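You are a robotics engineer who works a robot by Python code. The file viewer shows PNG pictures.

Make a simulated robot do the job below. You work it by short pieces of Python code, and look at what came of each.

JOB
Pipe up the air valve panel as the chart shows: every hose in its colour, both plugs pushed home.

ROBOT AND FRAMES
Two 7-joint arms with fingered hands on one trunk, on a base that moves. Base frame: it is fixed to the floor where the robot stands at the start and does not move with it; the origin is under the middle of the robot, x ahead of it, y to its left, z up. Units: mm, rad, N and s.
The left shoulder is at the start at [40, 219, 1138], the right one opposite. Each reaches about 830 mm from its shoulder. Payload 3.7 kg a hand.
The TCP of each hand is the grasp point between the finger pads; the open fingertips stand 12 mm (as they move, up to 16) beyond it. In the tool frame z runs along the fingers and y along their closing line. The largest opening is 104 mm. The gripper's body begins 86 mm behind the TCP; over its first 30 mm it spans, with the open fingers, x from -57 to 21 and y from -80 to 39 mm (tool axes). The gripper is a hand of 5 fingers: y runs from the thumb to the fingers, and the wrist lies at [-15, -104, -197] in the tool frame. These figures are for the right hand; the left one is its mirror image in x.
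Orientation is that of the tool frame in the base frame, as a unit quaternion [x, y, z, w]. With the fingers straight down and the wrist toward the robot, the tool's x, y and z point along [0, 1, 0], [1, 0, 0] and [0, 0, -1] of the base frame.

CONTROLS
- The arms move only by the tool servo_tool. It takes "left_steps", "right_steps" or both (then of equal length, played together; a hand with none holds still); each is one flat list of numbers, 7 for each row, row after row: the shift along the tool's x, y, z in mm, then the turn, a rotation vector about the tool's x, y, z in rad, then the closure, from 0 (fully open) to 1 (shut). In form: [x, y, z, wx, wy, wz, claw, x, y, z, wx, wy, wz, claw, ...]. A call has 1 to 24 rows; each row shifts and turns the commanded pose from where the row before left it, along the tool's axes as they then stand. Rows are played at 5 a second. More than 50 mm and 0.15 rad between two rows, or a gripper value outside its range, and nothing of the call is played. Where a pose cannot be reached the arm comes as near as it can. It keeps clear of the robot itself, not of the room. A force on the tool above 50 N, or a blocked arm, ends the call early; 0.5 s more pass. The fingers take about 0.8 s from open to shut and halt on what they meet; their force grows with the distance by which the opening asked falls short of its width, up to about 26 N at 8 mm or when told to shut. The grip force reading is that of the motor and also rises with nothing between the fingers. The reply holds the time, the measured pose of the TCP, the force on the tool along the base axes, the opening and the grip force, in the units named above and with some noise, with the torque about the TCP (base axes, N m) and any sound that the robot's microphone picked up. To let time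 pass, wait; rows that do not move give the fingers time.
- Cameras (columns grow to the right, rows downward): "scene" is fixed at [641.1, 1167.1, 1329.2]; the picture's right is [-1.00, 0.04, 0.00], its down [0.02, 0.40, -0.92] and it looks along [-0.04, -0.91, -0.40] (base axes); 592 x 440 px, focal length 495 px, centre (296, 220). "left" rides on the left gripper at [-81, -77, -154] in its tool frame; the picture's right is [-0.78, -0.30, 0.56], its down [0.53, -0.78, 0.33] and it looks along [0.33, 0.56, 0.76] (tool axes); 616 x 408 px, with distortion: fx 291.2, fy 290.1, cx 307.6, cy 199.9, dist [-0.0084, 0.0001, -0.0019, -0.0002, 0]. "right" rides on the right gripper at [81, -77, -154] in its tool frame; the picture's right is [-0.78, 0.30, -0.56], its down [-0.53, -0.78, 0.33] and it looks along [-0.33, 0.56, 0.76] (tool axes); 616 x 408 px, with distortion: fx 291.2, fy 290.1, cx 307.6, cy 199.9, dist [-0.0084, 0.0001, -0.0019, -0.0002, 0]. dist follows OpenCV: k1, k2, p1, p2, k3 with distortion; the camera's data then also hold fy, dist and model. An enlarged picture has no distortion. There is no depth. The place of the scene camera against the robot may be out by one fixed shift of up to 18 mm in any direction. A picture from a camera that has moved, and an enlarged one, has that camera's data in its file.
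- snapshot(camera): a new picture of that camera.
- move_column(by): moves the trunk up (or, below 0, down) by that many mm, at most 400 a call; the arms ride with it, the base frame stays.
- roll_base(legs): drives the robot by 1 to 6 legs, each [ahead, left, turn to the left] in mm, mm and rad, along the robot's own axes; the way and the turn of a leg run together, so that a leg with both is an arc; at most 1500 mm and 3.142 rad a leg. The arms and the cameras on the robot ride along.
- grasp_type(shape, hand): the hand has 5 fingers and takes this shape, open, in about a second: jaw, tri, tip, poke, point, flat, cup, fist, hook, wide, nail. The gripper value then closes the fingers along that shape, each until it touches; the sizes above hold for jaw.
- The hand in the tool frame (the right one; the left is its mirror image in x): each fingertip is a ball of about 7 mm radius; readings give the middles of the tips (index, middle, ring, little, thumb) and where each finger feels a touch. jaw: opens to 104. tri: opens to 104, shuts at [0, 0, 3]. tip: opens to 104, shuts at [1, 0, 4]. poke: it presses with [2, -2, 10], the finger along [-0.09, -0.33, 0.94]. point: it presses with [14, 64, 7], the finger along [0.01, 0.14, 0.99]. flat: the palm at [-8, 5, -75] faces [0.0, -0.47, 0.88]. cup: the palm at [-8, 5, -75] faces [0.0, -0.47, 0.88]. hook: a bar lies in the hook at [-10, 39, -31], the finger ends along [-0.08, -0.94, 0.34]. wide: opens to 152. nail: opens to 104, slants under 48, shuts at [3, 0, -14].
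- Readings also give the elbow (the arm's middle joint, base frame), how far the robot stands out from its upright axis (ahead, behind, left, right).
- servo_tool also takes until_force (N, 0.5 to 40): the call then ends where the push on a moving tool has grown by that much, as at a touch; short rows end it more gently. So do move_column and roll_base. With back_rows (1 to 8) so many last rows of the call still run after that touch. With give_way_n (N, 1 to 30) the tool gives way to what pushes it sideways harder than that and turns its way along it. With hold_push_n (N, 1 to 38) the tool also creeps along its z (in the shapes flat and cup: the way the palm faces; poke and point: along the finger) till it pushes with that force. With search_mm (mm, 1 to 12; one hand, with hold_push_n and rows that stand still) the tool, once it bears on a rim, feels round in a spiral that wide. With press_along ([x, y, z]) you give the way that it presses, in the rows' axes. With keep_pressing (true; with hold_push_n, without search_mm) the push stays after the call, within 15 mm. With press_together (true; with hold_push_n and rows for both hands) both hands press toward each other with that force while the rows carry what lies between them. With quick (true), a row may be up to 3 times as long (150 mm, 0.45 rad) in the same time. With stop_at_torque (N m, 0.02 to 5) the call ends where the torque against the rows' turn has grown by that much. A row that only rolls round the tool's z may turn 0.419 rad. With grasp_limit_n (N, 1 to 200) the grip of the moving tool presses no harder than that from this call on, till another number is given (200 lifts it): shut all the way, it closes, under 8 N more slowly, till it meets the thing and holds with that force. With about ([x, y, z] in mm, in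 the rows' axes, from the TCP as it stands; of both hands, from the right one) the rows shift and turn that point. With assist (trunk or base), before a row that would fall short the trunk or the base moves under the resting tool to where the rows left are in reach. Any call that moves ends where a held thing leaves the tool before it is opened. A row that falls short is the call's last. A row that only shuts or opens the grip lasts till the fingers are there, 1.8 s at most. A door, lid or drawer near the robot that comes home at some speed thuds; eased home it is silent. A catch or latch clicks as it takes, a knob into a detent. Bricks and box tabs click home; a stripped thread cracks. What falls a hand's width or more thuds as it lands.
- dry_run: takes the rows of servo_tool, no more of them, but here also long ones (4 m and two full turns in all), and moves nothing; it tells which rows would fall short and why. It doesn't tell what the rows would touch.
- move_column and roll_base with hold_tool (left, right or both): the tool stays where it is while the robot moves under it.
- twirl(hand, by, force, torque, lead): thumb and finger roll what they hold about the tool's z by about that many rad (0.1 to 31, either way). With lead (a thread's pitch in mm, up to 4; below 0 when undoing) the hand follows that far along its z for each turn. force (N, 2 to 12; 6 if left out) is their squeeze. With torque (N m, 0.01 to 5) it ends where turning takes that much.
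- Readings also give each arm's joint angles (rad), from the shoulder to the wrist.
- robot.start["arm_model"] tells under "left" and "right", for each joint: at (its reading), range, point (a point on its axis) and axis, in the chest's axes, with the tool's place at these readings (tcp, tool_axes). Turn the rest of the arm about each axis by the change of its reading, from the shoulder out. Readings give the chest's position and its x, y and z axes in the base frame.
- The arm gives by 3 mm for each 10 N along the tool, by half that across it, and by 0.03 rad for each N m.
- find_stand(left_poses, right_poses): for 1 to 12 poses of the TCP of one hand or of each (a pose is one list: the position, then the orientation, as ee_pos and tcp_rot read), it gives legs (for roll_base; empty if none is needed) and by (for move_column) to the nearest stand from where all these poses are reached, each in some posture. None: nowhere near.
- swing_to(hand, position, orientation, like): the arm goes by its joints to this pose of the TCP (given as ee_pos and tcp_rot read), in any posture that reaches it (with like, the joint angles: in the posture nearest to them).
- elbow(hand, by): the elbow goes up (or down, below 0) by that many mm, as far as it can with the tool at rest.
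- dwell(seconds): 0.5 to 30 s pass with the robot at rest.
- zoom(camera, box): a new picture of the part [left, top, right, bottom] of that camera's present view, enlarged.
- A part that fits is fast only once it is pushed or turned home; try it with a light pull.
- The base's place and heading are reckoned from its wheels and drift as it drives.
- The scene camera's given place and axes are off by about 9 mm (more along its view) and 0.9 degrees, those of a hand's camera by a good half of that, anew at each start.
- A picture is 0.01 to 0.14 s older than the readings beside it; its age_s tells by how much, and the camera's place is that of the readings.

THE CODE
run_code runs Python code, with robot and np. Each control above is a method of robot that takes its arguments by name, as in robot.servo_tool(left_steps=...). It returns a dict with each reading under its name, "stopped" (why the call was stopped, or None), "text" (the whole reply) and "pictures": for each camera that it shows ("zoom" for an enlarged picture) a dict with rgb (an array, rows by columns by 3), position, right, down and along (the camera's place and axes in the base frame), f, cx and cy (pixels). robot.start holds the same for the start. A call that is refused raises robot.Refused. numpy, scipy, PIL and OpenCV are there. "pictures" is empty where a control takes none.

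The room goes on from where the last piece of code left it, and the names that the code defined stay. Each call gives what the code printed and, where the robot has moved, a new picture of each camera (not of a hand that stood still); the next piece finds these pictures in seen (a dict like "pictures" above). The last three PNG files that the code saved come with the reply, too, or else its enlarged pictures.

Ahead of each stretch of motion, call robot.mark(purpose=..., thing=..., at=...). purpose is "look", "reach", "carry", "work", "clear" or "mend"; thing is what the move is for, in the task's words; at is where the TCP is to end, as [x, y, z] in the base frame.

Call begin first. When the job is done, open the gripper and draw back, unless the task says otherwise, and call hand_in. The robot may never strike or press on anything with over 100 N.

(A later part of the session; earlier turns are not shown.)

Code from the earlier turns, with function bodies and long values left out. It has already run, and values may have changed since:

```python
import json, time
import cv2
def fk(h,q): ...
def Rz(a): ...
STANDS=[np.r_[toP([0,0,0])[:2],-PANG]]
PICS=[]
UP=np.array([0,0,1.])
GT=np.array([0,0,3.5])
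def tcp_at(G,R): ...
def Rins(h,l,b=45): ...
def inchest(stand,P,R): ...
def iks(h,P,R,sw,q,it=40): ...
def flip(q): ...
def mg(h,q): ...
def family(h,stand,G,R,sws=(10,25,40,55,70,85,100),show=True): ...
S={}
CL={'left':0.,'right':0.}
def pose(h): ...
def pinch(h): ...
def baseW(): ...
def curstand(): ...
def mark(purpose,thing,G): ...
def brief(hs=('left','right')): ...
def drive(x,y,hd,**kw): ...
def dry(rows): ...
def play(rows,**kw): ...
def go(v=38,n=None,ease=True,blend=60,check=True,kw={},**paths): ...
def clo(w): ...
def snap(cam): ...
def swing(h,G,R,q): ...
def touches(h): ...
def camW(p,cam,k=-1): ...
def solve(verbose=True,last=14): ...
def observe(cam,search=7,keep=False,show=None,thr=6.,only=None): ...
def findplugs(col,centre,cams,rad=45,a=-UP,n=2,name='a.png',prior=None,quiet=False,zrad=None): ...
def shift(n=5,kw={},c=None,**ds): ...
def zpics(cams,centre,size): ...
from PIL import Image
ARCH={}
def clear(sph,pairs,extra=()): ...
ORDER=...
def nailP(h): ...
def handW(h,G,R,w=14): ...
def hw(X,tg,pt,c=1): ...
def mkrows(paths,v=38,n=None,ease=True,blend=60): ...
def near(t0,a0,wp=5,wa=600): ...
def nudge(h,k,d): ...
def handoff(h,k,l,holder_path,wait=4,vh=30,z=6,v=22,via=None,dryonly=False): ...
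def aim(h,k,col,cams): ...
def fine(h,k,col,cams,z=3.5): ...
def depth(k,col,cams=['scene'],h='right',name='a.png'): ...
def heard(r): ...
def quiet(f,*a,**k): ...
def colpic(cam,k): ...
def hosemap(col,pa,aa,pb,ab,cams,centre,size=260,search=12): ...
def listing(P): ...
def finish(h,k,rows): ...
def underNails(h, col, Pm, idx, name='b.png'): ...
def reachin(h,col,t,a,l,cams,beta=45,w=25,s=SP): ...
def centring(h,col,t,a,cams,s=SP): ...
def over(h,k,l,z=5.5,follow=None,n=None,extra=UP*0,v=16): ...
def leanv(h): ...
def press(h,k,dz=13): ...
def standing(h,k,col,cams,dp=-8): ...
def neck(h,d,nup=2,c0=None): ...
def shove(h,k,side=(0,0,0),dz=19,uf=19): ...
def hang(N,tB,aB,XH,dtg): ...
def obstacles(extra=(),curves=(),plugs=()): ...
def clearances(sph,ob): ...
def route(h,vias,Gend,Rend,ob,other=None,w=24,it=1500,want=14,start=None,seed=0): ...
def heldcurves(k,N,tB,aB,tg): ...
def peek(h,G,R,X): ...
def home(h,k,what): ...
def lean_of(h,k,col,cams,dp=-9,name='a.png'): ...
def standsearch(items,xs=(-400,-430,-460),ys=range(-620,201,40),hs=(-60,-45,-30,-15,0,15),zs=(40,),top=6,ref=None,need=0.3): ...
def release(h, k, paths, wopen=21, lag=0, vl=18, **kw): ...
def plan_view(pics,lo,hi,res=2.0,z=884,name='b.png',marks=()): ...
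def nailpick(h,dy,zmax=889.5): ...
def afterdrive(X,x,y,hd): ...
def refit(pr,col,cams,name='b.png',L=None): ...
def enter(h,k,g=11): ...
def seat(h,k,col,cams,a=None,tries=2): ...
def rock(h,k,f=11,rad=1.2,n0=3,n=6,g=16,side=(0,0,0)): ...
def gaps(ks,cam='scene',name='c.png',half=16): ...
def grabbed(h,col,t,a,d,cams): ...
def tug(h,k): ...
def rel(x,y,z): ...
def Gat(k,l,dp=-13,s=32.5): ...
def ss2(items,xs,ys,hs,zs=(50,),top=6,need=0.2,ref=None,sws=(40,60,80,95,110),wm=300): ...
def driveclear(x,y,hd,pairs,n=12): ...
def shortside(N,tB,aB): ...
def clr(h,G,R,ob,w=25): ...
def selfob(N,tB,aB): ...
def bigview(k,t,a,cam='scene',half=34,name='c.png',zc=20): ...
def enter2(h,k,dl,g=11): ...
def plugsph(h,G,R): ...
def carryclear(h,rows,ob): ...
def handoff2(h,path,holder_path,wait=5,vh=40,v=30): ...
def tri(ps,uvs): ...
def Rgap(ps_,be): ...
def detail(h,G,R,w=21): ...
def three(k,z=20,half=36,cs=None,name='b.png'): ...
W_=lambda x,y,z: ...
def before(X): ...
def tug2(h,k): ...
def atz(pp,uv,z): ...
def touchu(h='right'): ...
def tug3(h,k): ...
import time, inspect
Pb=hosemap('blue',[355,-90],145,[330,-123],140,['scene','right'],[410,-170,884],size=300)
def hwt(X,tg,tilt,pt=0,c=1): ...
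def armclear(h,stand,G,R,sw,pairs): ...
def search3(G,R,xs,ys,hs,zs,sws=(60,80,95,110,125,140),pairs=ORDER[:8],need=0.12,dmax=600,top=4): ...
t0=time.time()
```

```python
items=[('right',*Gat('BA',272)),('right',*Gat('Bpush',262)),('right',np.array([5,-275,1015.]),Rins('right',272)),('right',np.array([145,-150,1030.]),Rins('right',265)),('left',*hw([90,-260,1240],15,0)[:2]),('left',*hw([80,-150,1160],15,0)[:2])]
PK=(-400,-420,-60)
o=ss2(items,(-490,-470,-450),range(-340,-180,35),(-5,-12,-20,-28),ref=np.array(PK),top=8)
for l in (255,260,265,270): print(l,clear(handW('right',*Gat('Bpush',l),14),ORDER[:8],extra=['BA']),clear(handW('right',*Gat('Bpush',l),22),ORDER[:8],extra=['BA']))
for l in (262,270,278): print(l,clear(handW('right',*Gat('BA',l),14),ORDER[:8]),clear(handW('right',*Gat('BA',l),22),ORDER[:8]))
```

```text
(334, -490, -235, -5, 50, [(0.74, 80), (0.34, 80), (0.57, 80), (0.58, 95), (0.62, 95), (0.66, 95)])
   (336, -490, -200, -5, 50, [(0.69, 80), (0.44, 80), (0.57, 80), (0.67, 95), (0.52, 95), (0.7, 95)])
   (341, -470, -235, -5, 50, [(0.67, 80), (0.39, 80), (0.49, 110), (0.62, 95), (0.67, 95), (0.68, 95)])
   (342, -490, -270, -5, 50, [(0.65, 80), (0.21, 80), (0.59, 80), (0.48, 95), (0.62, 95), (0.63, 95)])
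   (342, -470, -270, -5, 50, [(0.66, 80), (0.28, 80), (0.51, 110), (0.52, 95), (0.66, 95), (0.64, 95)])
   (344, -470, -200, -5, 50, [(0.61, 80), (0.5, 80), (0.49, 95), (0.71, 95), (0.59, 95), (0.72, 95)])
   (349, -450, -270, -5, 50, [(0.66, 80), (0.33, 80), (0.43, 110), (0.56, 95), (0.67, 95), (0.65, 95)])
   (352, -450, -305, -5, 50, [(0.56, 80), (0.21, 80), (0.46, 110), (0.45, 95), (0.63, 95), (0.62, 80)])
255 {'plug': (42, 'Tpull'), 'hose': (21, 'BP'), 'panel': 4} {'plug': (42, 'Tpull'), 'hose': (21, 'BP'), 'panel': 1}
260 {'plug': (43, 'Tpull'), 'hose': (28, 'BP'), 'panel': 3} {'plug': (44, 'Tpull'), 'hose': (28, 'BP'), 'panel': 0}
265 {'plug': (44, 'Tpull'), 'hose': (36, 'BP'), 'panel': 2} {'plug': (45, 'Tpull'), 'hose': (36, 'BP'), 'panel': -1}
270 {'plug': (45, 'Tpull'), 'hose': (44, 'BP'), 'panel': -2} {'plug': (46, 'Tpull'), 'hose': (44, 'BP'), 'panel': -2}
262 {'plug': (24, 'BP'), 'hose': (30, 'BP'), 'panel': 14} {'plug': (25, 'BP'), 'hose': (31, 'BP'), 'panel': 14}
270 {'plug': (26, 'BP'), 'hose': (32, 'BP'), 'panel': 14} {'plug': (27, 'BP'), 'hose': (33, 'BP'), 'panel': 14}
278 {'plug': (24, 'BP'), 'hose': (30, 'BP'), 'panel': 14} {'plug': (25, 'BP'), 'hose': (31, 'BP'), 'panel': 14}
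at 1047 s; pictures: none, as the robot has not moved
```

```python
b=baseW(); G0=pinch('right'); R0=pose('right')[1]
GP=W_(410,-235,1060); RP=Rins('right',272+b[2])
pr=[(G0-R0[:,2]*38,R0,clo(21)),(G0-R0[:,2]*60+[-10,-60,25],R0,clo(25)),(GP,RP,clo(25))]
XL=np.array([110,-110,1200.])
pl_=[hw([-20,0,1185],50,20,clo(19)),hw(XL,75,5,clo(17))]
rows=release('right','BP',dict(right=pr,left=pl_),lag=5,vl=22)
def holdpath(h,G,R,to,n=6):
    b0=baseW(); out=[]
    for u in np.linspace(0,1,n+1)[1:]:
        s=b0+(np.array(to,float)-b0)*u; Q=Rz(np.radians(b0[2]-s[2])); out.append((np.r_[b0[:2],0]+Q@(G-np.r_[s[:2],0]),Q@R,CL[h]))
    return out
G_,R_,_=hw(XL,75,5); hp=holdpath('left',G_,R_,PK)
Q=Rz(np.radians(b[2]-PK[2])); rel=lambda G,R,c:(np.r_[b[:2],0]+Q@(G-np.r_[PK[0],PK[1],0]),Q@R,c)
full=pl_+hp+[rel(*hw([400,-180,1120],100,3)),rel(*hw(Pb[13]+UP*24,113,3)),rel(*hw(Pb[13],113,3))]
r_=mkrows({'left':full},n=24); print(dry(r_))
```

```text
19 every row is in reach {'right': [('plug', ((-1, 'BP'), 0)), ('hose', ((6, 'BP'), 2)), ('panel', (15, 0))], 'left': [('plug', ((148, 'CP'), 0)), ('hose', ((73, 'CP'), 0)), ('panel', (190, 0))], 'hands': (142, 0)}
every row is in reach
at 1047 s; pictures: scene
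```

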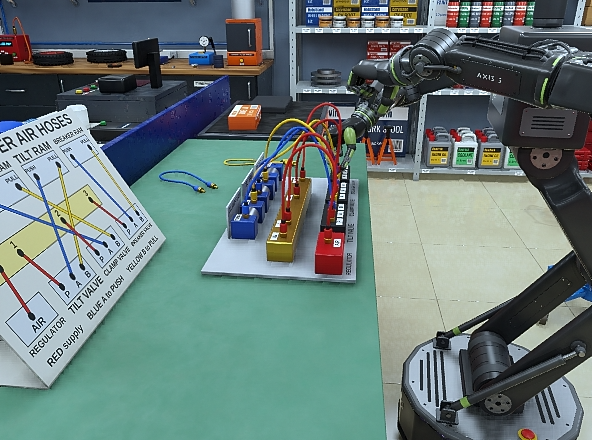

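```python
mark('clear','red hose BP to manifold 3',GP)
finish('right','BP',rows); done=ORDER[:8]
ARCH['BP','M3']=refit(('BP','M3'),'red',['scene','right']); gaps(['BP','M3','CB','Tpull'],'right')
print(driveclear(*PK,done)['right'])
```

```text
left joints allow a turn about the tool's z of: [1.745, -2.094] | right joints allow a turn about the tool's z of: [2.443, -0.175]
right G [ -86.9 -467.4 1062.5] F [ 0.2 -0.1 -0.5] w 27.0 gf 0.1 elb [-470. -735. 1192.] q [ 1.26  1.59 -1.24  2.18  1.86 -0.64  0.7 ]
left G [ 109.6 -110.  1182.1] F [-0.3 -0.2  0. ] w 18.2 gf 0.0 elb [-131.  164. 1235.] q [ 1.73  0.62 -1.18  1.6   1.19 -1.53  0.74]
length 324
('BP', 'M3') top [  33. -106. 1102.] max shift 3
[('plug', (373, 'BP')), ('hose', (361, 'BP')), ('panel', 176), array([-401., -893., 1063.])]
at 1052 s; pictures: scene, right, left, b.png, c.png
```

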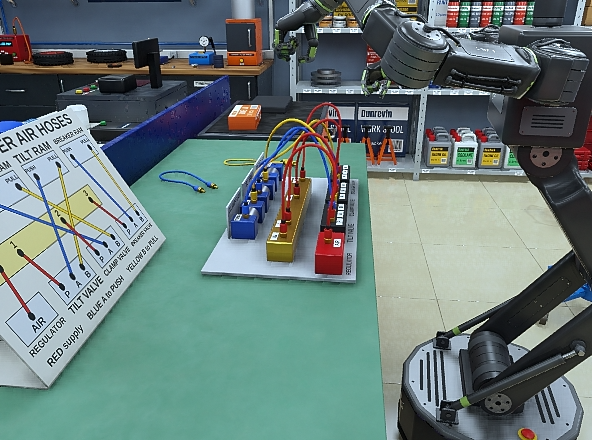

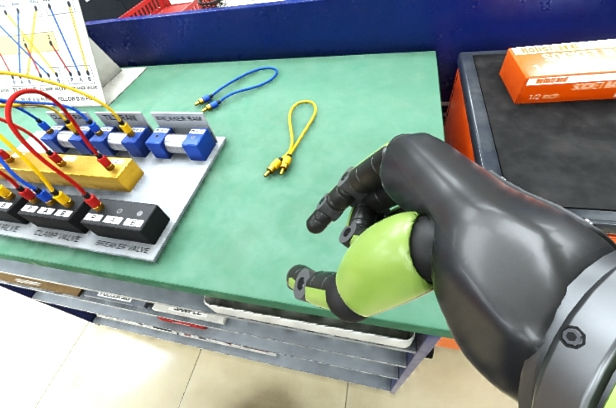

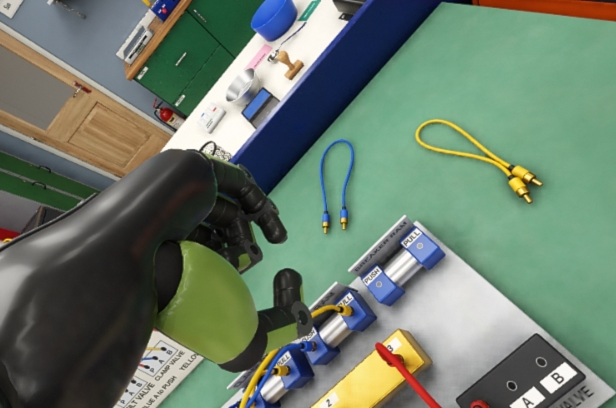

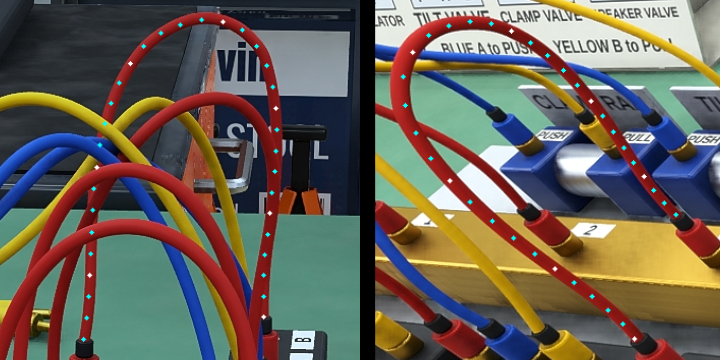

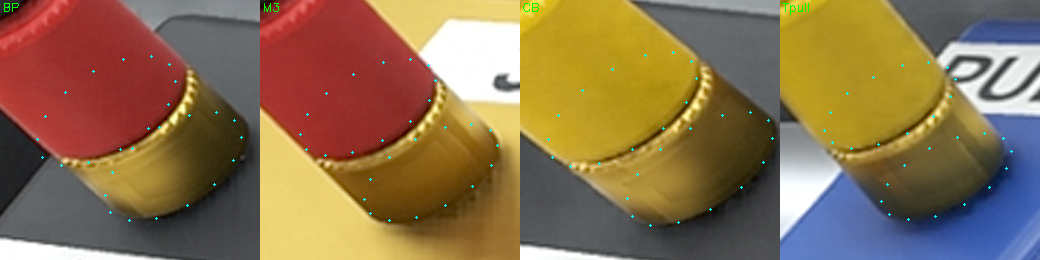

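```python
Pb=hosemap('blue',[351,-88],142,[327,-120],141,['left','right'],[410,-170,884],size=300,search=5)
mark('reach','blue hose for BA to breaker ram push',XL)
r=drive(*PK,hold_tool='left'); print(r['stopped']); brief()
```

```text
tip [328.2 -69.  887.6] a [-0.8   0.6  -0.01] G [352.9 -87.8 887.8] az 143 scores [450, 276]
tip [ 304.1 -100.7  887.6] a [-0.79  0.61 -0.01] G [ 328.6 -119.7  887.9] az 142 scores [449, 296]
length 378
0:(365,-97,888)327 1:(375,-103,889)328 2:(385,-109,890)330 3:(395,-115,891)331 4:(405,-120,891)333 5:(415,-125,890)334 6:(425,-130,890)334 7:(435,-135,889)333 8:(446,-141,888)331 9:(455,-146,887)327 10:(465,-153,886)322 11:(473,-161,886)315 12:(481,-169,885)306 13:(487,-179,884)296 14:(491,-190,884)283 15:(492,-201,883)264 16:(488,-212,883)243 17:(481,-221,883)222 18:(472,-227,883)200 19:(460,-229,883)181 20:(449,-227,883)167 21:(438,-224,883)157 22:(428,-218,884)149 23:(419,-212,885)142 24:(410,-204,885)136 25:(402,-196,886)131 26:(395,-187,887)127 27:(389,-178,889)126 28:(382,-168,889)127 29:(375,-159,890)129 30:(367,-151,890)133 31:(359,-143,890)138 32:(350,-135,889)144 33:(341,-129,888)147
base [-406.58 -425.35  -60.45]
None
left G [ 110.9 -118.5 1183.1] F [ 0.7  0.6 -0.1] w 18.2 gf 0.1 elb [-136.  -47. 1113.] q [ 1.93  2.51 -0.72  1.9   1.56 -1.93  0.01]
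right G [-409.7 -895.  1063.7] F [0.5 0.8 0. ] w 27.0 gf 0.0 elb [-847. -731. 1191.] q [ 1.26  1.59 -1.24  2.18  1.86 -0.64  0.7 ]
at 1060 s; pictures: scene, right, left, a.png, c.png, b.png
```

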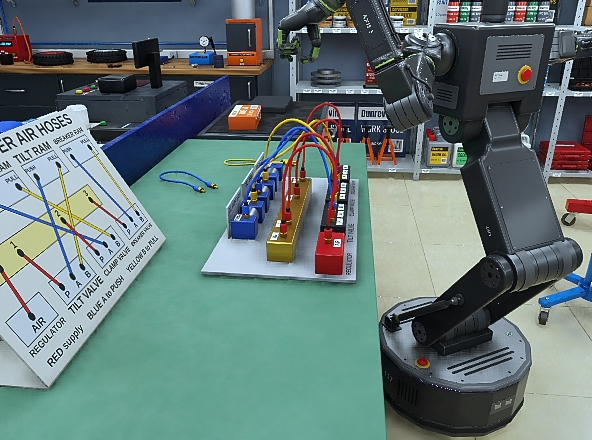

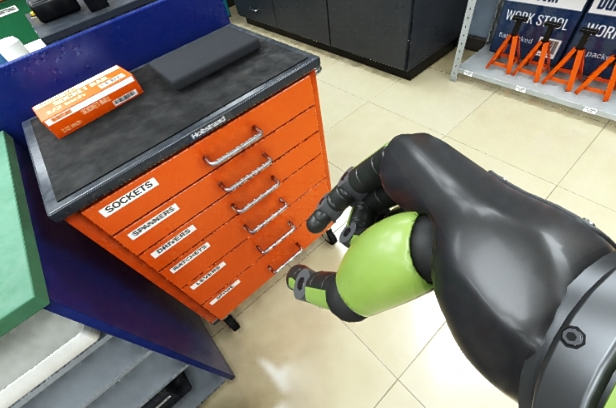

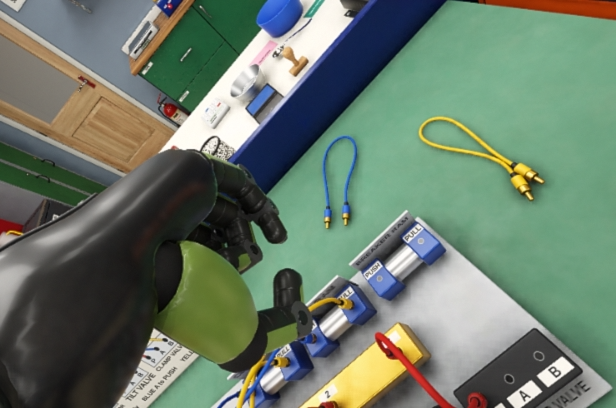

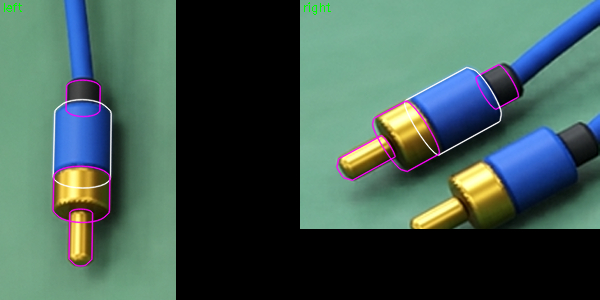

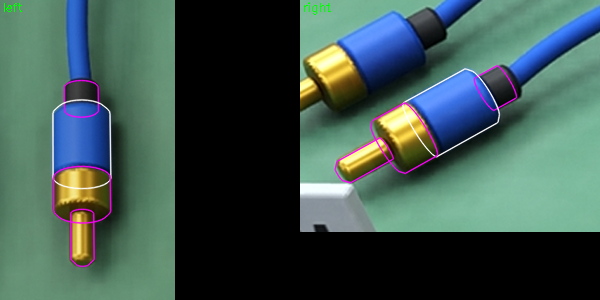

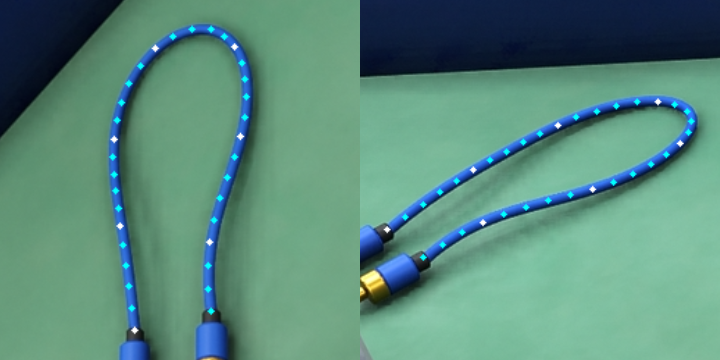

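```python
n0_=len(PICS); observe('left',14,True); solve(); del PICS[n0_:]; observe('left',7,True); solve(); print(baseW())
st=curstand()
print('now'); family('left',st,pinch('left'),pose('left')[1],(40,60,80,95,110,125,140))
for X,tg in (([300,-200,1180],95),(Pb[13]+UP*130,105),(Pb[13],113)):
    print(X,tg); G_,R_,_=hw(X,tg,3); family('left',st,G_,R_,(60,80,95,110,125,140))
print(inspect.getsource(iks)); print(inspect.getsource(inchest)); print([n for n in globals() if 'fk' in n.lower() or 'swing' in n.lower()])
```

```text
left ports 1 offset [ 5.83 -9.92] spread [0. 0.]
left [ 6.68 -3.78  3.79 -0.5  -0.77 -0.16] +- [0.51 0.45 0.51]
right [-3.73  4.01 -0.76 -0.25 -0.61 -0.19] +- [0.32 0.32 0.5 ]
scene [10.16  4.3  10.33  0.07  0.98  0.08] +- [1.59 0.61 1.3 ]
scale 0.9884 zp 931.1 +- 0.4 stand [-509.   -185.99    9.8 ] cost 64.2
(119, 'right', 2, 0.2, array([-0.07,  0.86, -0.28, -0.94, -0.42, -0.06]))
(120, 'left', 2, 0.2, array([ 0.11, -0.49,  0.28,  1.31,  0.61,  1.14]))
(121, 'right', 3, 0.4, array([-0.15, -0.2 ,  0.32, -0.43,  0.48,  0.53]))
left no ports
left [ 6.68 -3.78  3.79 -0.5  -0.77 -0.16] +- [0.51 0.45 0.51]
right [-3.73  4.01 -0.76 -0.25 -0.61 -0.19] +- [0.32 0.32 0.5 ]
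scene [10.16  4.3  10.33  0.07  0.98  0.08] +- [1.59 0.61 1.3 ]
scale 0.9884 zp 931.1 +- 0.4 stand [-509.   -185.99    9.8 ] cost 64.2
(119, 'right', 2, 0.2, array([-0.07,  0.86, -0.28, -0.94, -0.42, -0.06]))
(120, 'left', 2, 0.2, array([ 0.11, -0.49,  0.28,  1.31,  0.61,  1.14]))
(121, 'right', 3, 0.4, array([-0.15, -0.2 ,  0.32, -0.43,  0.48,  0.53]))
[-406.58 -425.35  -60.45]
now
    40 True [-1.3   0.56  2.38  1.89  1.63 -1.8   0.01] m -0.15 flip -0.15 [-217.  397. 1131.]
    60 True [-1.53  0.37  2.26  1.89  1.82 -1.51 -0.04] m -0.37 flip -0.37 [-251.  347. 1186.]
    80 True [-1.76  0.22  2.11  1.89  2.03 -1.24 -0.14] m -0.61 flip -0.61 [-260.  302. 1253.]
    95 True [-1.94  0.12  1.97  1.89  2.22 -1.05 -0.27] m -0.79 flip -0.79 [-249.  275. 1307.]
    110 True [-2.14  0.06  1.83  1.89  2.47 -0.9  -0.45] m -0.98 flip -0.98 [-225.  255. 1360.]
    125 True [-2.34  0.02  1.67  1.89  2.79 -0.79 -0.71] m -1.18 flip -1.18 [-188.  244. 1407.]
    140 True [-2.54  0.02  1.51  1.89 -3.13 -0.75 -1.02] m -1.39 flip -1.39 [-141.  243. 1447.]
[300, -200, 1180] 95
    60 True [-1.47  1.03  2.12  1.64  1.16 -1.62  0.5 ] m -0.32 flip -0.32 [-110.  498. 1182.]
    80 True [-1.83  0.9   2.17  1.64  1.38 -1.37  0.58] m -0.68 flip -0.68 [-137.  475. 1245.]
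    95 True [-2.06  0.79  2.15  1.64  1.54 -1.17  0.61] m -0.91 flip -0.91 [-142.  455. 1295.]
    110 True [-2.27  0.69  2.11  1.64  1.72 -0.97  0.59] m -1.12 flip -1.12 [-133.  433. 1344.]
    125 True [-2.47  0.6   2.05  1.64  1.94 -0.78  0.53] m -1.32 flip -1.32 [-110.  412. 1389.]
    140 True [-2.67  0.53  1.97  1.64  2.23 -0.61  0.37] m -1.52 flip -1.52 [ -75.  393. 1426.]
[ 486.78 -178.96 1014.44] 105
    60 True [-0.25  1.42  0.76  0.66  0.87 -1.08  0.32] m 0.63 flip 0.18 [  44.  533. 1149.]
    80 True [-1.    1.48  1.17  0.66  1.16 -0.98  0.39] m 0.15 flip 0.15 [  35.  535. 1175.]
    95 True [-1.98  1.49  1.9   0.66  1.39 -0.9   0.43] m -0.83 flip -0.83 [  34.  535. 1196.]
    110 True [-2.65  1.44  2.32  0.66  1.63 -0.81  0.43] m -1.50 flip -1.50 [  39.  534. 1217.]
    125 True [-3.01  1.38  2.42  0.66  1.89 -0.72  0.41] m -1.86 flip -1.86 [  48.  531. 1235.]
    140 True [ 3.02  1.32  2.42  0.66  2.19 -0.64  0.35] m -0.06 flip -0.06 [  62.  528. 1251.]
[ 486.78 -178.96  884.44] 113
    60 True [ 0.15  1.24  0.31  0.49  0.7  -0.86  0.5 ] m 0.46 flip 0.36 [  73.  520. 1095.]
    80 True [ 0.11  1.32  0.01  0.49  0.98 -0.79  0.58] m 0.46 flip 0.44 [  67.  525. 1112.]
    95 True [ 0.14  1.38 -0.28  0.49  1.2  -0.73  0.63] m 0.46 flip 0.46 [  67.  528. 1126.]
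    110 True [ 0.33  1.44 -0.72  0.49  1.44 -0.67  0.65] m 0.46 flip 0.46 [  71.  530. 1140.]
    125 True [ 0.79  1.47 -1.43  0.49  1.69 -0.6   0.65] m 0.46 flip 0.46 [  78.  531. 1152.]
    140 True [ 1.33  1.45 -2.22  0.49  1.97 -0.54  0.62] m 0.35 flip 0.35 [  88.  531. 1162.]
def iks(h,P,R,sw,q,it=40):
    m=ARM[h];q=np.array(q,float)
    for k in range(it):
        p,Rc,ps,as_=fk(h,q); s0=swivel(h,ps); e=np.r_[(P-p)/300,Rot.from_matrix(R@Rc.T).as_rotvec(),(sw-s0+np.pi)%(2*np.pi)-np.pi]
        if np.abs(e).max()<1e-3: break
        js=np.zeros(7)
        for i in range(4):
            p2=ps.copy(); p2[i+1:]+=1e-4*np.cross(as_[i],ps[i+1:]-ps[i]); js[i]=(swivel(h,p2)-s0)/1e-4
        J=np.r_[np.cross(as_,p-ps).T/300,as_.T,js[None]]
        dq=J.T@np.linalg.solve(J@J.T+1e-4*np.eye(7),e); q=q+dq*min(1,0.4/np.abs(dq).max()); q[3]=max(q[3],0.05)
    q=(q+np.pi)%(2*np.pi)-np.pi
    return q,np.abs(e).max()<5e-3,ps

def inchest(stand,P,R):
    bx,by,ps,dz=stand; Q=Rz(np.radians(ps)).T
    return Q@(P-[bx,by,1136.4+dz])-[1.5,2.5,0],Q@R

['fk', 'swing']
at 1060 s; pictures: z.png
```

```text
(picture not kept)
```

```python
S_keep=STANDS[-1].copy(); STANDS[-1]=STANDS[-1]+np.array([-5.8,9.9,0])
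observe('left',6,True,show='b.png',thr=4.5); solve(False); print(STANDS[-1]*[1,1,57.3],baseW()); print(observe('left',4,False,thr=4.5)); del PICS[-1]
Pb2=hosemap('blue',[353,-88],143,[328.6,-120],142,['left','scene'],[410,-170,884],size=300,search=5)
```

```text
left ports 4 offset [ 0.67 -2.94] spread [1.07 2.91]
[-514.38 -193.8    11.77] [-403.78 -429.49  -58.48]
left ports 4 offset [ 0.04 -0.  ] spread [0.05 0.03]
{'BA': array([-0.04,  0.05,  0.  ]), 'BB': array([ 0.03, -0.03,  0.  ]), 'Bpush': array([0.06, 0.02, 0.  ]), 'Bpull': array([ 0.09, -0.02,  0.  ])}
tip [328.3 -69.7 887.2] a [-0.79  0.61 -0.01] G [352.9 -88.6 887.7] az 143 scores [452, 275]
tip [ 304.1 -101.3  887.3] a [-0.79  0.62 -0.01] G [ 328.5 -120.4  887.7] az 142 scores [456, 271]
length 379
0:(365,-98,888)325 1:(374,-104,890)326 2:(384,-111,891)329 3:(394,-116,891)331 4:(404,-122,891)333 5:(414,-127,891)335 6:(425,-131,890)336 7:(435,-136,889)335 8:(445,-141,888)332 9:(455,-147,887)327 10:(464,-153,886)322 11:(473,-161,885)316 12:(481,-169,884)307 13:(487,-179,883)296 14:(491,-190,883)282 15:(492,-201,883)263 16:(488,-212,883)241 17:(481,-221,883)221 18:(471,-227,884)202 19:(460,-229,884)184 20:(449,-228,884)169 21:(438,-225,884)158 22:(427,-220,884)148 23:(418,-213,885)141 24:(410,-205,885)135 25:(402,-197,886)131 26:(395,-188,887)128 27:(388,-179,888)127 28:(381,-170,889)128 29:(374,-161,890)130 30:(366,-152,891)133 31:(358,-144,890)137 32:(350,-137,890)141 33:(340,-130,888)144
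at 1060 s; pictures: a.png, c.png, b.png
```

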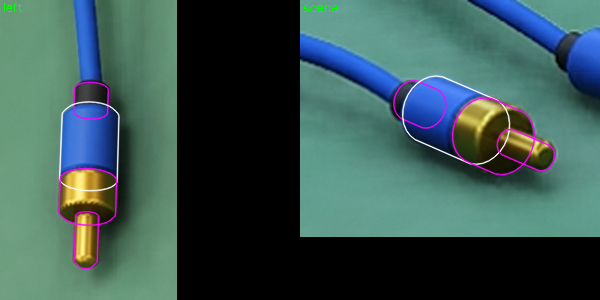

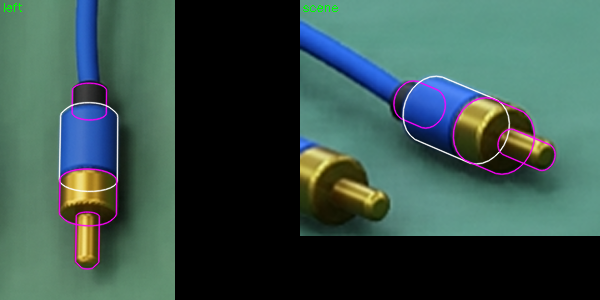

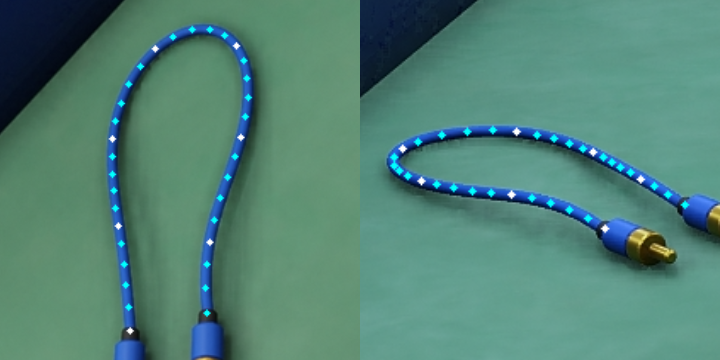

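```python
def qnow(h):
    q=S[h+'_joints'] if h+'_joints' in S else None
    if q is None: q=[v for k_,v in S.items() if k_.startswith(h) and 'joint' in k_ and 'allow' not in k_][0]
    return np.array(json.loads(q) if isinstance(q,str) else q,float)
def armW(h,q,st=None):
    st=st or curstand(); p,Rc,ps,_=fk(h,q); Q=Rz(np.radians(st[2])); o=np.array([st[0],st[1],1136.4+st[3]]); f=lambda x:o+Q@(x+[1.5,2.5,0])
    return f(ps[1]),f(ps[3]),f(ps[5]),f(p),Q@Rc
def qclear(h,q,pairs,r=55):
    s_,e_,w_,P,R=armW(h,q); c=clear(np.c_[np.r_[np.linspace(s_,e_,12),np.linspace(e_,w_,12)],np.full(24,r)],pairs); c2=clear(handW(h,P+R@GT,R),pairs)
    return min(c['hose'][0],c['plug'][0],c['panel']),min(c2['hose'][0],c2['plug'][0],c2['panel']),e_.round(),P.round()
def branch2(q): q=q.copy(); q[0]+=np.pi; q[1]=np.pi-q[1]; q[2]-=np.pi; return (q+np.pi)%(2*np.pi)-np.pi
q0=qnow('left'); print(q0,qclear('left',q0,done),S['left_elbow'] if 'left_elbow' in S else '')
H=Pb2[13].copy(); st=curstand()
for zup in (130,):
    G_,R_,_=hw(H+UP*zup,105,3)
    for o in family('left',st,G_,R_,(80,95,110,125,140),False):
        for q1 in (o[2],branch2(o[2])):
            P1,Rc=inchest(st,tcp_at(G_,R_),R_); q1,ok,_=iks('left',P1,Rc,np.radians(o[0]),q1)
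            if ok and mg('left',q1)>0.1:
                cs=[qclear('left',q0+(q1-q0)*u,done) for u in np.linspace(0,1,9)]
                print(zup,o[0],q1.round(2),'arm',[c[0] for c in cs],'hand',min(c[1] for c in cs),'mid tcp',cs[4][3],'end elbow',cs[-1][2])
```

```text
[ 1.93  2.51 -0.72  1.9   1.56 -1.93  0.01] (107, 97, array([-151.,  -43., 1114.]), array([  99., -104., 1187.])) [391.3, 73.5, 1113.1]
130 80 [-0.68  1.51  0.85  0.68  1.15 -0.98  0.41] arm [107, 119, 133, 144, 148, 144, 128, 100, 62] hand 97 mid tcp [ 344. -298. 1364.] end elbow [  79. -189. 1175.]
130 80 [ 2.46  1.64 -2.29  0.68  1.15 -0.98  0.41] arm [107, 62, 20, -13, -37, -32, -4, 29, 62] hand 97 mid tcp [ 339. -205. 1050.] end elbow [  79. -189. 1175.]
130 95 [ 0.92  1.63 -1.    0.67  1.38 -0.9   0.44] arm [107, 95, 85, 77, 72, 70, 70, 72, 76] hand 97 mid tcp [ 339. -173. 1194.] end elbow [  79. -188. 1196.]
130 110 [ 0.23  1.69 -0.56  0.67  1.62 -0.81  0.45] arm [107, 108, 110, 114, 117, 118, 115, 108, 94] hand 97 mid tcp [ 339. -209. 1240.] end elbow [  80. -193. 1217.]
130 125 [-0.05  1.76 -0.53  0.67  1.88 -0.72  0.43] arm [107, 114, 123, 131, 138, 140, 138, 129, 114] hand 97 mid tcp [ 335. -231. 1238.] end elbow [  82. -202. 1236.]
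130 140 [-0.25  1.83 -0.59  0.67  2.18 -0.64  0.36] arm [107, 119, 132, 143, 153, 157, 156, 148, 134] hand 97 mid tcp [ 327. -249. 1227.] end elbow [  86. -216. 1252.]
at 1060 s; pictures: none, as the robot has not moved
```

```python
G_,R_,_=hw(H+UP*110,108,3); P1,Rc=inchest(st,tcp_at(G_,R_),R_); q1,ok,_=iks('left',P1,Rc,np.radians(105),np.array([.6,1.65,-.8,.67,1.5,-.85,.44])); print(q1,ok,[qclear('left',q0+(q1-q0)*u,done)[0] for u in np.linspace(0,1,9)])
mark('reach','blue hose for BA to breaker ram push',H)
r=swing('left',G_,R_,q1); print(r['stopped'],qclear('left',qnow('left'),done))
rows=mkrows({'left':[hw(H+UP*24,114,2,clo(17))]},v=28); tx=dry(rows); print(tx)
if tx.startswith('every'):
    play(rows); brief(['left']); print(qclear('left',qnow('left'),done)); underNails('left','blue',Pb2,13)
```

```text
[ 0.46  1.63 -0.72  0.68  1.46 -0.83  0.55] True [107, 103, 100, 99, 100, 99, 97, 91, 81]
left G [ 487.1 -174.9  976.1] F [-0.6 -0.1 -0.3] w 18.2 gf 0.2 elb [  80. -190. 1208.] q [ 0.56  1.67 -0.87  0.73  1.49 -0.8   0.59]
None (83, 109, array([  77., -185., 1210.]), array([ 483., -170.,  984.]))
every row is in reach
left joints allow a turn about the tool's z of: [0.349, -0.349]
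left G [ 485.1 -178.1  891.3] F [-0.5  0.1 -0.4] w 18.2 gf 0.0 elb [  94. -212. 1159.] q [ 0.51  1.5  -0.9   0.59  1.43 -0.73  0.72]
(74, 24, array([  89., -209., 1163.]), array([ 481., -173.,  898.]))
nail [ 485.9 -181.   908.8] offsets (along, across, width) [(-16, 0.2, 5.9), (-8, 2.0, 5.8), (0, 2.5, 5.8), (8, 1.4, 7.0)]
at 1066 s; pictures: scene, left, b.png
```

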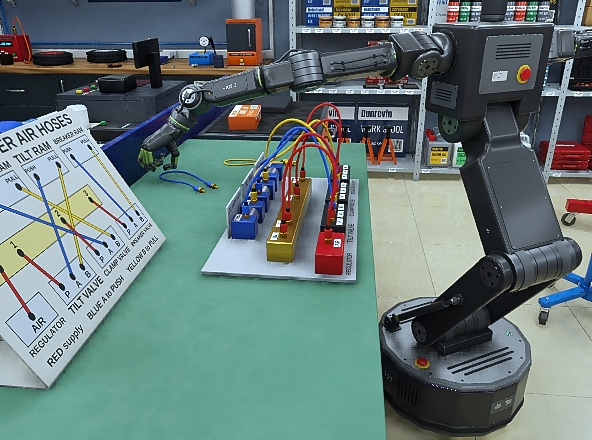

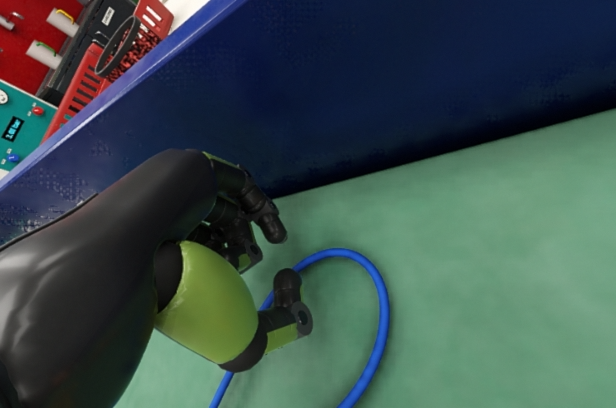

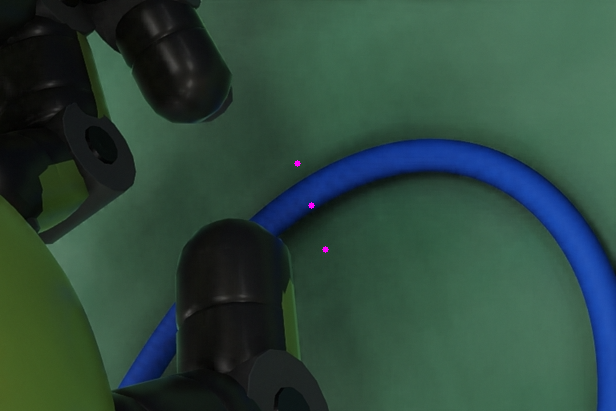

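```python
p=zpics(['left'],np.array([530,-200,884.]),200)[0]; Image.fromarray(p['rgb']).save('b.png')
pw=camW(snap('left'),'left'); print([atz(pw,uv,881).round() for uv in ((280,196),(420,160),(600,112))])
s=handW('left',pinch('left'),pose('left')[1]); print('hand max x',(s[:,0]+s[:,3]).max().round(), s[(s[:,0]+s[:,3]).argmax()].round()); print(touches('left'))
ps_=zpics(['scene'],np.array([520,-180,940.]),160)[0]; Image.fromarray((255*(ps_['rgb']/255.)**0.6).astype(np.uint8)).save('c.png')
```

```text
[array([ 543., -150.,  881.]), array([ 544., -258.,  881.]), array([ 546., -338.,  881.])]
hand max x 537.0 [ 528. -167.  936.    9.]
['left_fingertips: [[-2.8, 16.4, -14.0], [8.1, -3.4, -47.4], [24.9, -7.1, -54.9], [36.4, -8.4, -61.3], [-2.3, -16.8, -16.3]]']
at 1066 s; pictures: b.png, c.png
```

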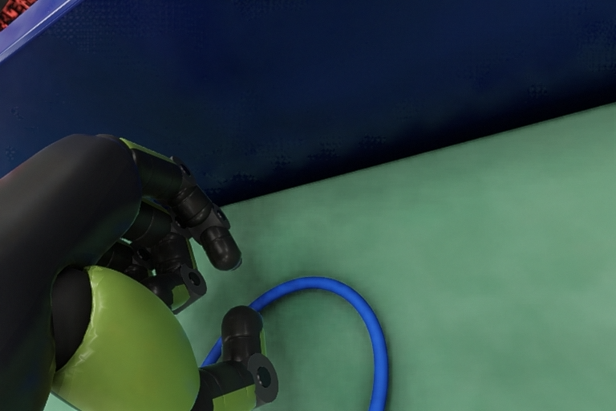

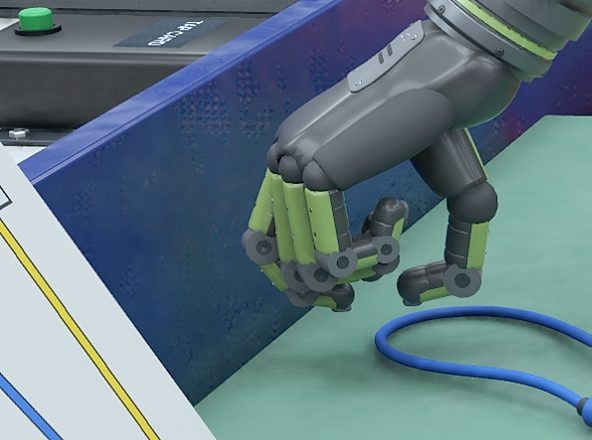

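```python
if nailpick('left',2.8):
    mark('carry','blue hose',H+UP*30); shift(3,left=UP*26); brief(['left']); print(touches('left'))
    ps_=zpics(['scene','left'],nailP('left'),110); Image.fromarray(np.hstack([cv2.resize((255*(p['rgb']/255.)**0.7).astype(np.uint8),(592,420)) for p in ps_])).save('c.png')
```

```text
down True [ 489.  -179.6  886.8] [-0.5 -0.   2.1] left_touch: [-, -, -, -, [-2.0, -17.1, -7.7]]
left joints allow a turn about the tool's z of: [0.175, -0.349]
left G [ 487.6 -175.   869.2] F [-0.3  1.5  3.3] w 0.1 gf 5.5 elb [  98. -224. 1143.] q [ 0.53  1.42 -0.88  0.49  1.41 -0.71  0.66]
['left_fingertips: [[-4.1, 4.0, -13.7], [8.9, -3.7, -53.1], [25.2, -7.0, -61.5], [37.0, -8.4, -65.6], [-3.3, -12.2, -14.7]]', 'left_touch: [[-6.2, 5.1, -6.7], -, -, -, -]']
left joints allow a turn about the tool's z of: [0.349, -0.349]
left G [ 488.9 -177.7  893.6] F [ 0.9  0.2 -0.2] w 0.1 gf 4.7 elb [  95. -215. 1158.] q [ 0.54  1.48 -0.87  0.56  1.4  -0.75  0.69]
['left_fingertips: [[-5.9, 2.6, -14.1], [8.7, -3.0, -56.9], [25.1, -5.2, -63.9], [36.5, -5.3, -69.6], [-3.3, -12.2, -14.7]]']
at 1071 s; pictures: scene, left, c.png
```

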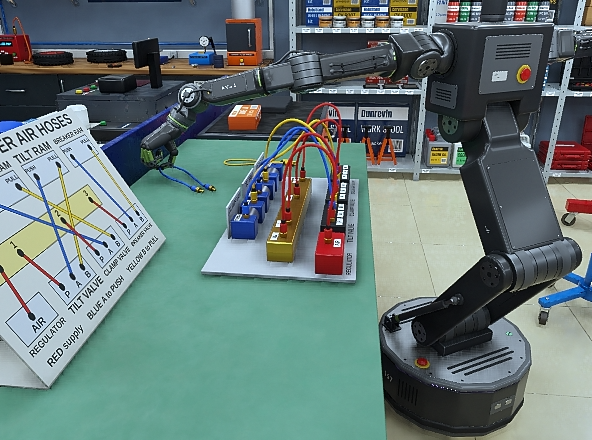

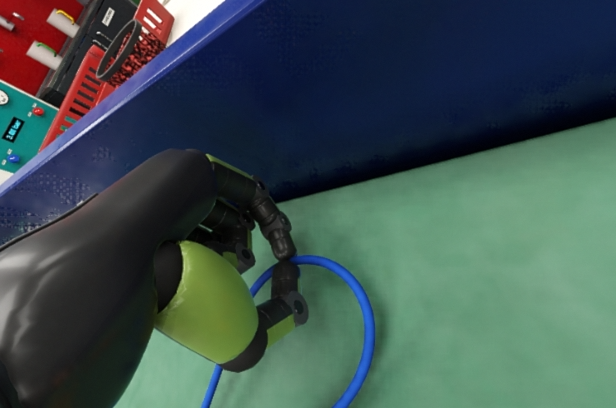

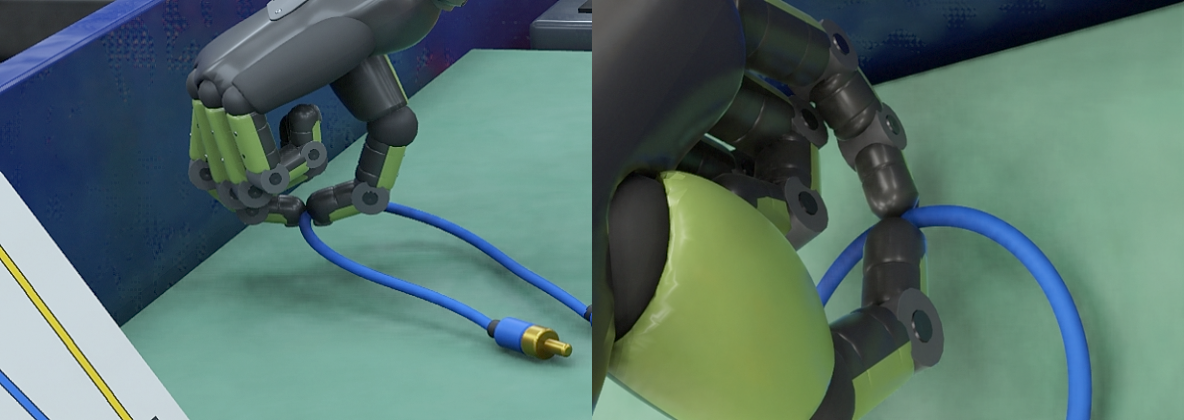

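```python
N=nailP('left'); mark('carry','blue hose',[90,-260,1240])
p1=[hw([455,-168,990],112,0),hw([400,-145,1090],105,0),hw([365,-140,1190],95,0),hw([335,-160,1250],82,0)]
p2=[hw([230,-235,1252],50,0),hw([95,-265,1240],15,0)]
print(dry(mkrows({'left':p1+p2},v=28)))
go(left=p1,v=26); print(qclear('left',qnow('left'),done),touches('left'))
```

```text
every row is in reach
left joints allow a turn about the tool's z of: [0.698, -1.92]
left G [ 335.8 -154.7 1230.9] F [1.1 0.7 0.4] w 0.1 gf 4.9 elb [ -45. -116. 1344.] q [ 0.75  2.29 -0.81  1.11  2.02 -1.21 -0.03]
(182, 285, array([ -50., -112., 1344.]), array([ 331., -152., 1237.])) ['left_fingertips: [[-5.9, 2.6, -14.1], [8.7, -3.0, -56.9], [25.1, -5.2, -63.9], [36.5, -5.3, -69.6], [-3.3, -12.2, -14.7]]']
at 1076 s; pictures: scene, left
```

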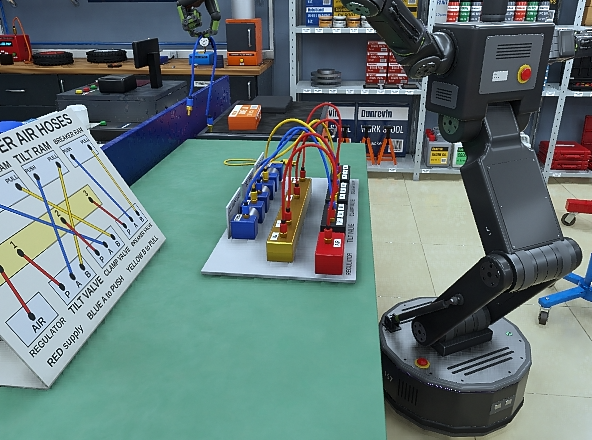

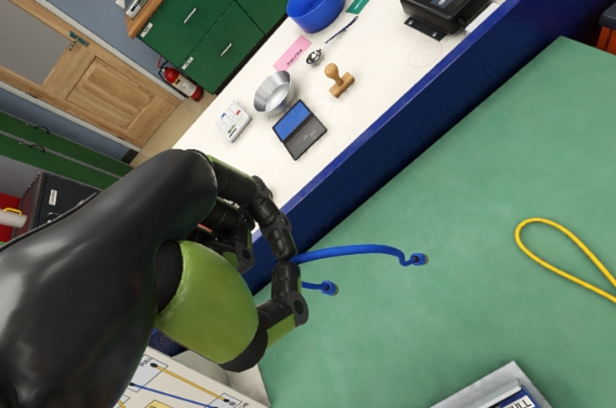

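```python
st=curstand(); q0=qnow('left'); PS=(-470,-215,-5)
def posts(h,st,G,R,sws,seeds):
    P1,Rc=inchest(st,tcp_at(G,R),R); out=[]
    for sw in sws:
        for sd in seeds:
            q,ok,_=iks(h,P1,Rc,np.radians(sw),np.array(sd,float),it=80)
            if ok and q[5]>0: q=flip(q)
            for qq in ((q,branch2(q)) if ok else ()):
                qq,ok2,_=iks(h,P1,Rc,np.radians(sw),qq)
                if ok2 and mg(h,qq)>0.03 and not any(np.abs(qq-o[1]).max()<0.05 for o in out): out.append((sw,qq))
    return out
seeds=[q0,[1.93,2.4,-.72,1.9,1.56,-1.9,0],[1.65,.58,-1.7,1.16,1.02,-1.6,1.71]]
for X,tg in (([95,-265,1240],15),([130,-270,1240],25)):
    G_,R_,_=hw(X,tg,0); print(X,tg)
    for u in (0,.33,.66,1):
        s_=tuple(np.array(st[:3])+(np.array(PS)-st[:3])*u)+(st[3],)
        for sw,q in posts('left',s_,G_,R_,(50,65,80,95,110),seeds): print('  u',u,sw,q.round(2),'m %.2f'%mg('left',q))
```

```text
[95, -265, 1240] 15
  u 0 50 [ 1.61  2.23 -0.71  1.8   2.18 -1.87 -0.41] m 0.14
  u 0 65 [ 1.42  2.38 -0.74  1.8   2.31 -1.7  -0.54] m 0.19
  u 0 80 [ 1.24  2.52 -0.8   1.8   2.45 -1.55 -0.7 ] m 0.05
  u 0.33 50 [ 1.24  1.49 -0.35  1.79  1.93 -1.8  -0.14] m 0.21
  u 0.33 65 [ 0.55  1.7   0.16  1.79  2.07 -1.61 -0.23] m 0.40
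  u 0.33 80 [ 0.6   1.9  -0.05  1.79  2.23 -1.43 -0.35] m 0.58
  u 0.33 95 [ 0.54  2.09 -0.18  1.79  2.42 -1.28 -0.5 ] m 0.44
  u 0.33 110 [ 0.46  2.28 -0.29  1.79  2.64 -1.15 -0.68] m 0.23
  u 0.66 50 [ 1.58  0.79 -0.73  1.5   1.64 -1.77 -0.15] m 0.23
  u 0.66 65 [ 1.78  0.89 -1.08  1.5   1.82 -1.59 -0.18] m 0.41
  u 0.66 80 [-1.09  2.2   1.64  1.5   2.01 -1.42 -0.25] m 0.06
  u 0.66 80 [ 2.05  0.94 -1.5   1.5   2.01 -1.42 -0.25] m 0.59
  u 0.66 95 [-0.81  2.22  1.22  1.5   2.22 -1.26 -0.34] m 0.34
  u 0.66 95 [ 2.34  0.92 -1.93  1.5   2.22 -1.26 -0.34] m 0.63
  u 0.66 110 [-0.58  2.31  0.84  1.5   2.45 -1.13 -0.48] m 0.25
  u 0.66 110 [ 2.56  0.83 -2.3   1.5   2.45 -1.13 -0.48] m 0.27
  u 1 50 [ 1.71  0.09 -0.8   0.86  1.43 -1.67 -0.43] m 0.34
  u 1 65 [ 1.79  0.15 -1.05  0.86  1.67 -1.56 -0.43] m 0.45
  u 1 80 [ 1.89  0.19 -1.3   0.86  1.91 -1.45 -0.45] m 0.56
  u 1 95 [ 2.    0.21 -1.56  0.86  2.15 -1.34 -0.5 ] m 0.61
  u 1 110 [ 2.11  0.2  -1.83  0.86  2.41 -1.26 -0.58] m 0.45
[130, -270, 1240] 25
  u 0 50 [ 1.61  2.17 -0.72  1.76  2.04 -1.83 -0.29] m 0.18
  u 0 65 [ 1.4   2.32 -0.74  1.76  2.18 -1.65 -0.4 ] m 0.25
  u 0 80 [ 1.22  2.46 -0.79  1.76  2.33 -1.49 -0.53] m 0.11
  u 0.33 50 [ 1.4   1.45 -0.52  1.73  1.78 -1.79 -0.05] m 0.22
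  u 0.33 65 [ 0.14  1.69  0.56  1.73  1.93 -1.59 -0.11] m 0.41
  u 0.33 80 [ 0.44  1.87  0.09  1.73  2.1  -1.41 -0.2 ] m 0.60
  u 0.33 95 [ 0.44  2.06 -0.09  1.73  2.29 -1.24 -0.33] m 0.51
  u 0.33 110 [ 0.38  2.25 -0.22  1.73  2.52 -1.1  -0.49] m 0.32
  u 0.66 50 [ 1.6   0.75 -0.76  1.41  1.5  -1.75 -0.08] m 0.26
  u 0.66 65 [ 1.78  0.85 -1.09  1.41  1.7  -1.57 -0.09] m 0.43
  u 0.66 80 [-1.12  2.25  1.66  1.41  1.89 -1.4  -0.13] m 0.04
  u 0.66 80 [ 2.03  0.89 -1.49  1.41  1.89 -1.4  -0.13] m 0.60
  u 0.66 95 [-0.86  2.27  1.25  1.41  2.11 -1.24 -0.2 ] m 0.29
  u 0.66 95 [ 2.28  0.87 -1.89  1.41  2.11 -1.24 -0.2 ] m 0.68
  u 0.66 110 [-0.65  2.35  0.89  1.41  2.34 -1.1  -0.32] m 0.22
  u 0.66 110 [ 2.5   0.8  -2.25  1.41  2.34 -1.1  -0.32] m 0.31
  u 1 50 [ 1.76  0.02 -0.8   0.69  1.32 -1.6  -0.39] m 0.41
  u 1 65 [ 1.82  0.08 -1.05  0.69  1.57 -1.51 -0.38] m 0.48
  u 1 80 [ 1.9   0.11 -1.31  0.69  1.81 -1.42 -0.39] m 0.51
  u 1 95 [ 1.99  0.12 -1.56  0.69  2.07 -1.33 -0.42] m 0.52
  u 1 110 [ 2.07  0.11 -1.82  0.69  2.33 -1.26 -0.48] m 0.51
at 1076 s; pictures: none, as the robot has not moved
```

```python
XH=np.array([95,-265,1245.]); G_,R_,_=hw(XH,15,0); q1=posts('left',st,G_,R_,(53,),seeds)[0][1]; print(q1)
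for u in np.linspace(0,1,9):
    q=q0+(q1-q0)*u; s_,e_,w_,P,R=armW('left',q); print(qclear('left',q,done),'tilt %.0f'%np.degrees(np.arccos(-R[2,2])))
N=nailP('left'); R=pose('left')[1]
o1=findplugs('blue',N-R[:,0]*70-UP*235,['scene','left'],rad=50,n=1,name='a.png'); o2=findplugs('blue',N+R[:,0]*60-UP*150,['scene','left'],rad=50,n=1,name='b.png')
for t,a,s in o1+o2: print((R.T@(t-N)).round(),(R.T@a).round(2))
```

```text
[ 1.55  2.26 -0.7   1.79  2.21 -1.84 -0.43]
(182, 285, array([ -50., -112., 1344.]), array([ 331., -152., 1237.])) tilt 0
(174, 268, array([ -57., -100., 1331.]), array([ 306., -179., 1231.])) tilt 4
(164, 255, array([ -62.,  -89., 1316.]), array([ 279., -203., 1229.])) tilt 6
(154, 243, array([ -67.,  -80., 1299.]), array([ 249., -224., 1230.])) tilt 8
(143, 232, array([ -72.,  -71., 1282.]), array([ 219., -241., 1231.])) tilt 8
(133, 222, array([ -75.,  -65., 1265.]), array([ 187., -253., 1233.])) tilt 8
(121, 213, array([ -77.,  -60., 1246.]), array([ 156., -261., 1234.])) tilt 6
(108, 203, array([ -78.,  -56., 1228.]), array([ 126., -264., 1234.])) tilt 3
(96, 193, array([ -79.,  -54., 1209.]), array([  98., -264., 1231.])) tilt 0
G [ 322.8 -178.7 1031. ] tip [ 322.  -179.9 1000. ] a [-0.03 -0.04 -1.  ] scores [-1, 333] coarse 1.76
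G [ 356.8 -109.7 1099.2] tip [ 359.8 -103.9 1068.9] a [ 0.1   0.19 -0.98] scores [452, 95] coarse 2.39
[-24. -10. 248.] [-0.04 -0.02  1.  ]
[ 57.  17. 179.] [0.2  0.07 0.98]
at 1081 s; pictures: a.png, b.png
```

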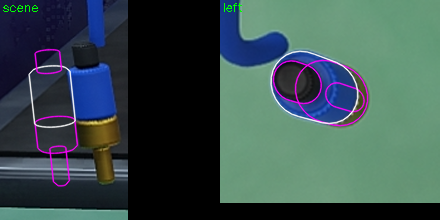

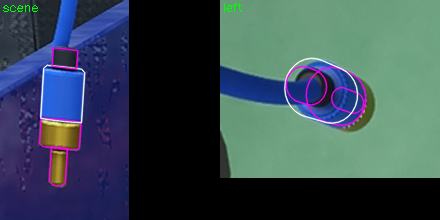

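```python
r=swing('left',G_,R_,q1); print(r['stopped'],qclear('left',qnow('left'),done))
if not r['stopped']:
    r=drive(*PS,hold_tool='left'); print(r['stopped']); brief(); print(touches('left'))
```

```text
left G [  96.9 -264.6 1226.9] F [ 0.5  0.4 -0.8] w 0.1 gf 5.0 elb [-108.  -49. 1240.] q [ 1.39  2.39 -0.72  1.78  2.33 -1.71 -0.54]
None (141, 192, array([-116.,  -46., 1243.]), array([  95., -262., 1232.]))
base [-400.75 -366.55  -44.44]
None
cut short: leg 1
left G [  97.1 -261.2 1227.1] F [-0.2  0.7  0.4] w 0.1 gf 4.5 elb [ -72.   33. 1270.] q [ 0.98  1.96 -0.33  1.87  2.25 -1.51 -0.29]
right G [-270.  -819.8 1062.7] F [ 0.2 -0.1 -0.1] w 27.0 gf 0.1 elb [-733. -787. 1190.] q [ 1.26  1.59 -1.24  2.18  1.86 -0.64  0.7 ]
['left_fingertips: [[-5.9, 2.6, -14.1], [8.7, -3.0, -56.9], [25.1, -5.2, -63.9], [36.5, -5.3, -69.6], [-3.3, -12.2, -14.7]]']
at 1089 s; pictures: scene, right, left
```

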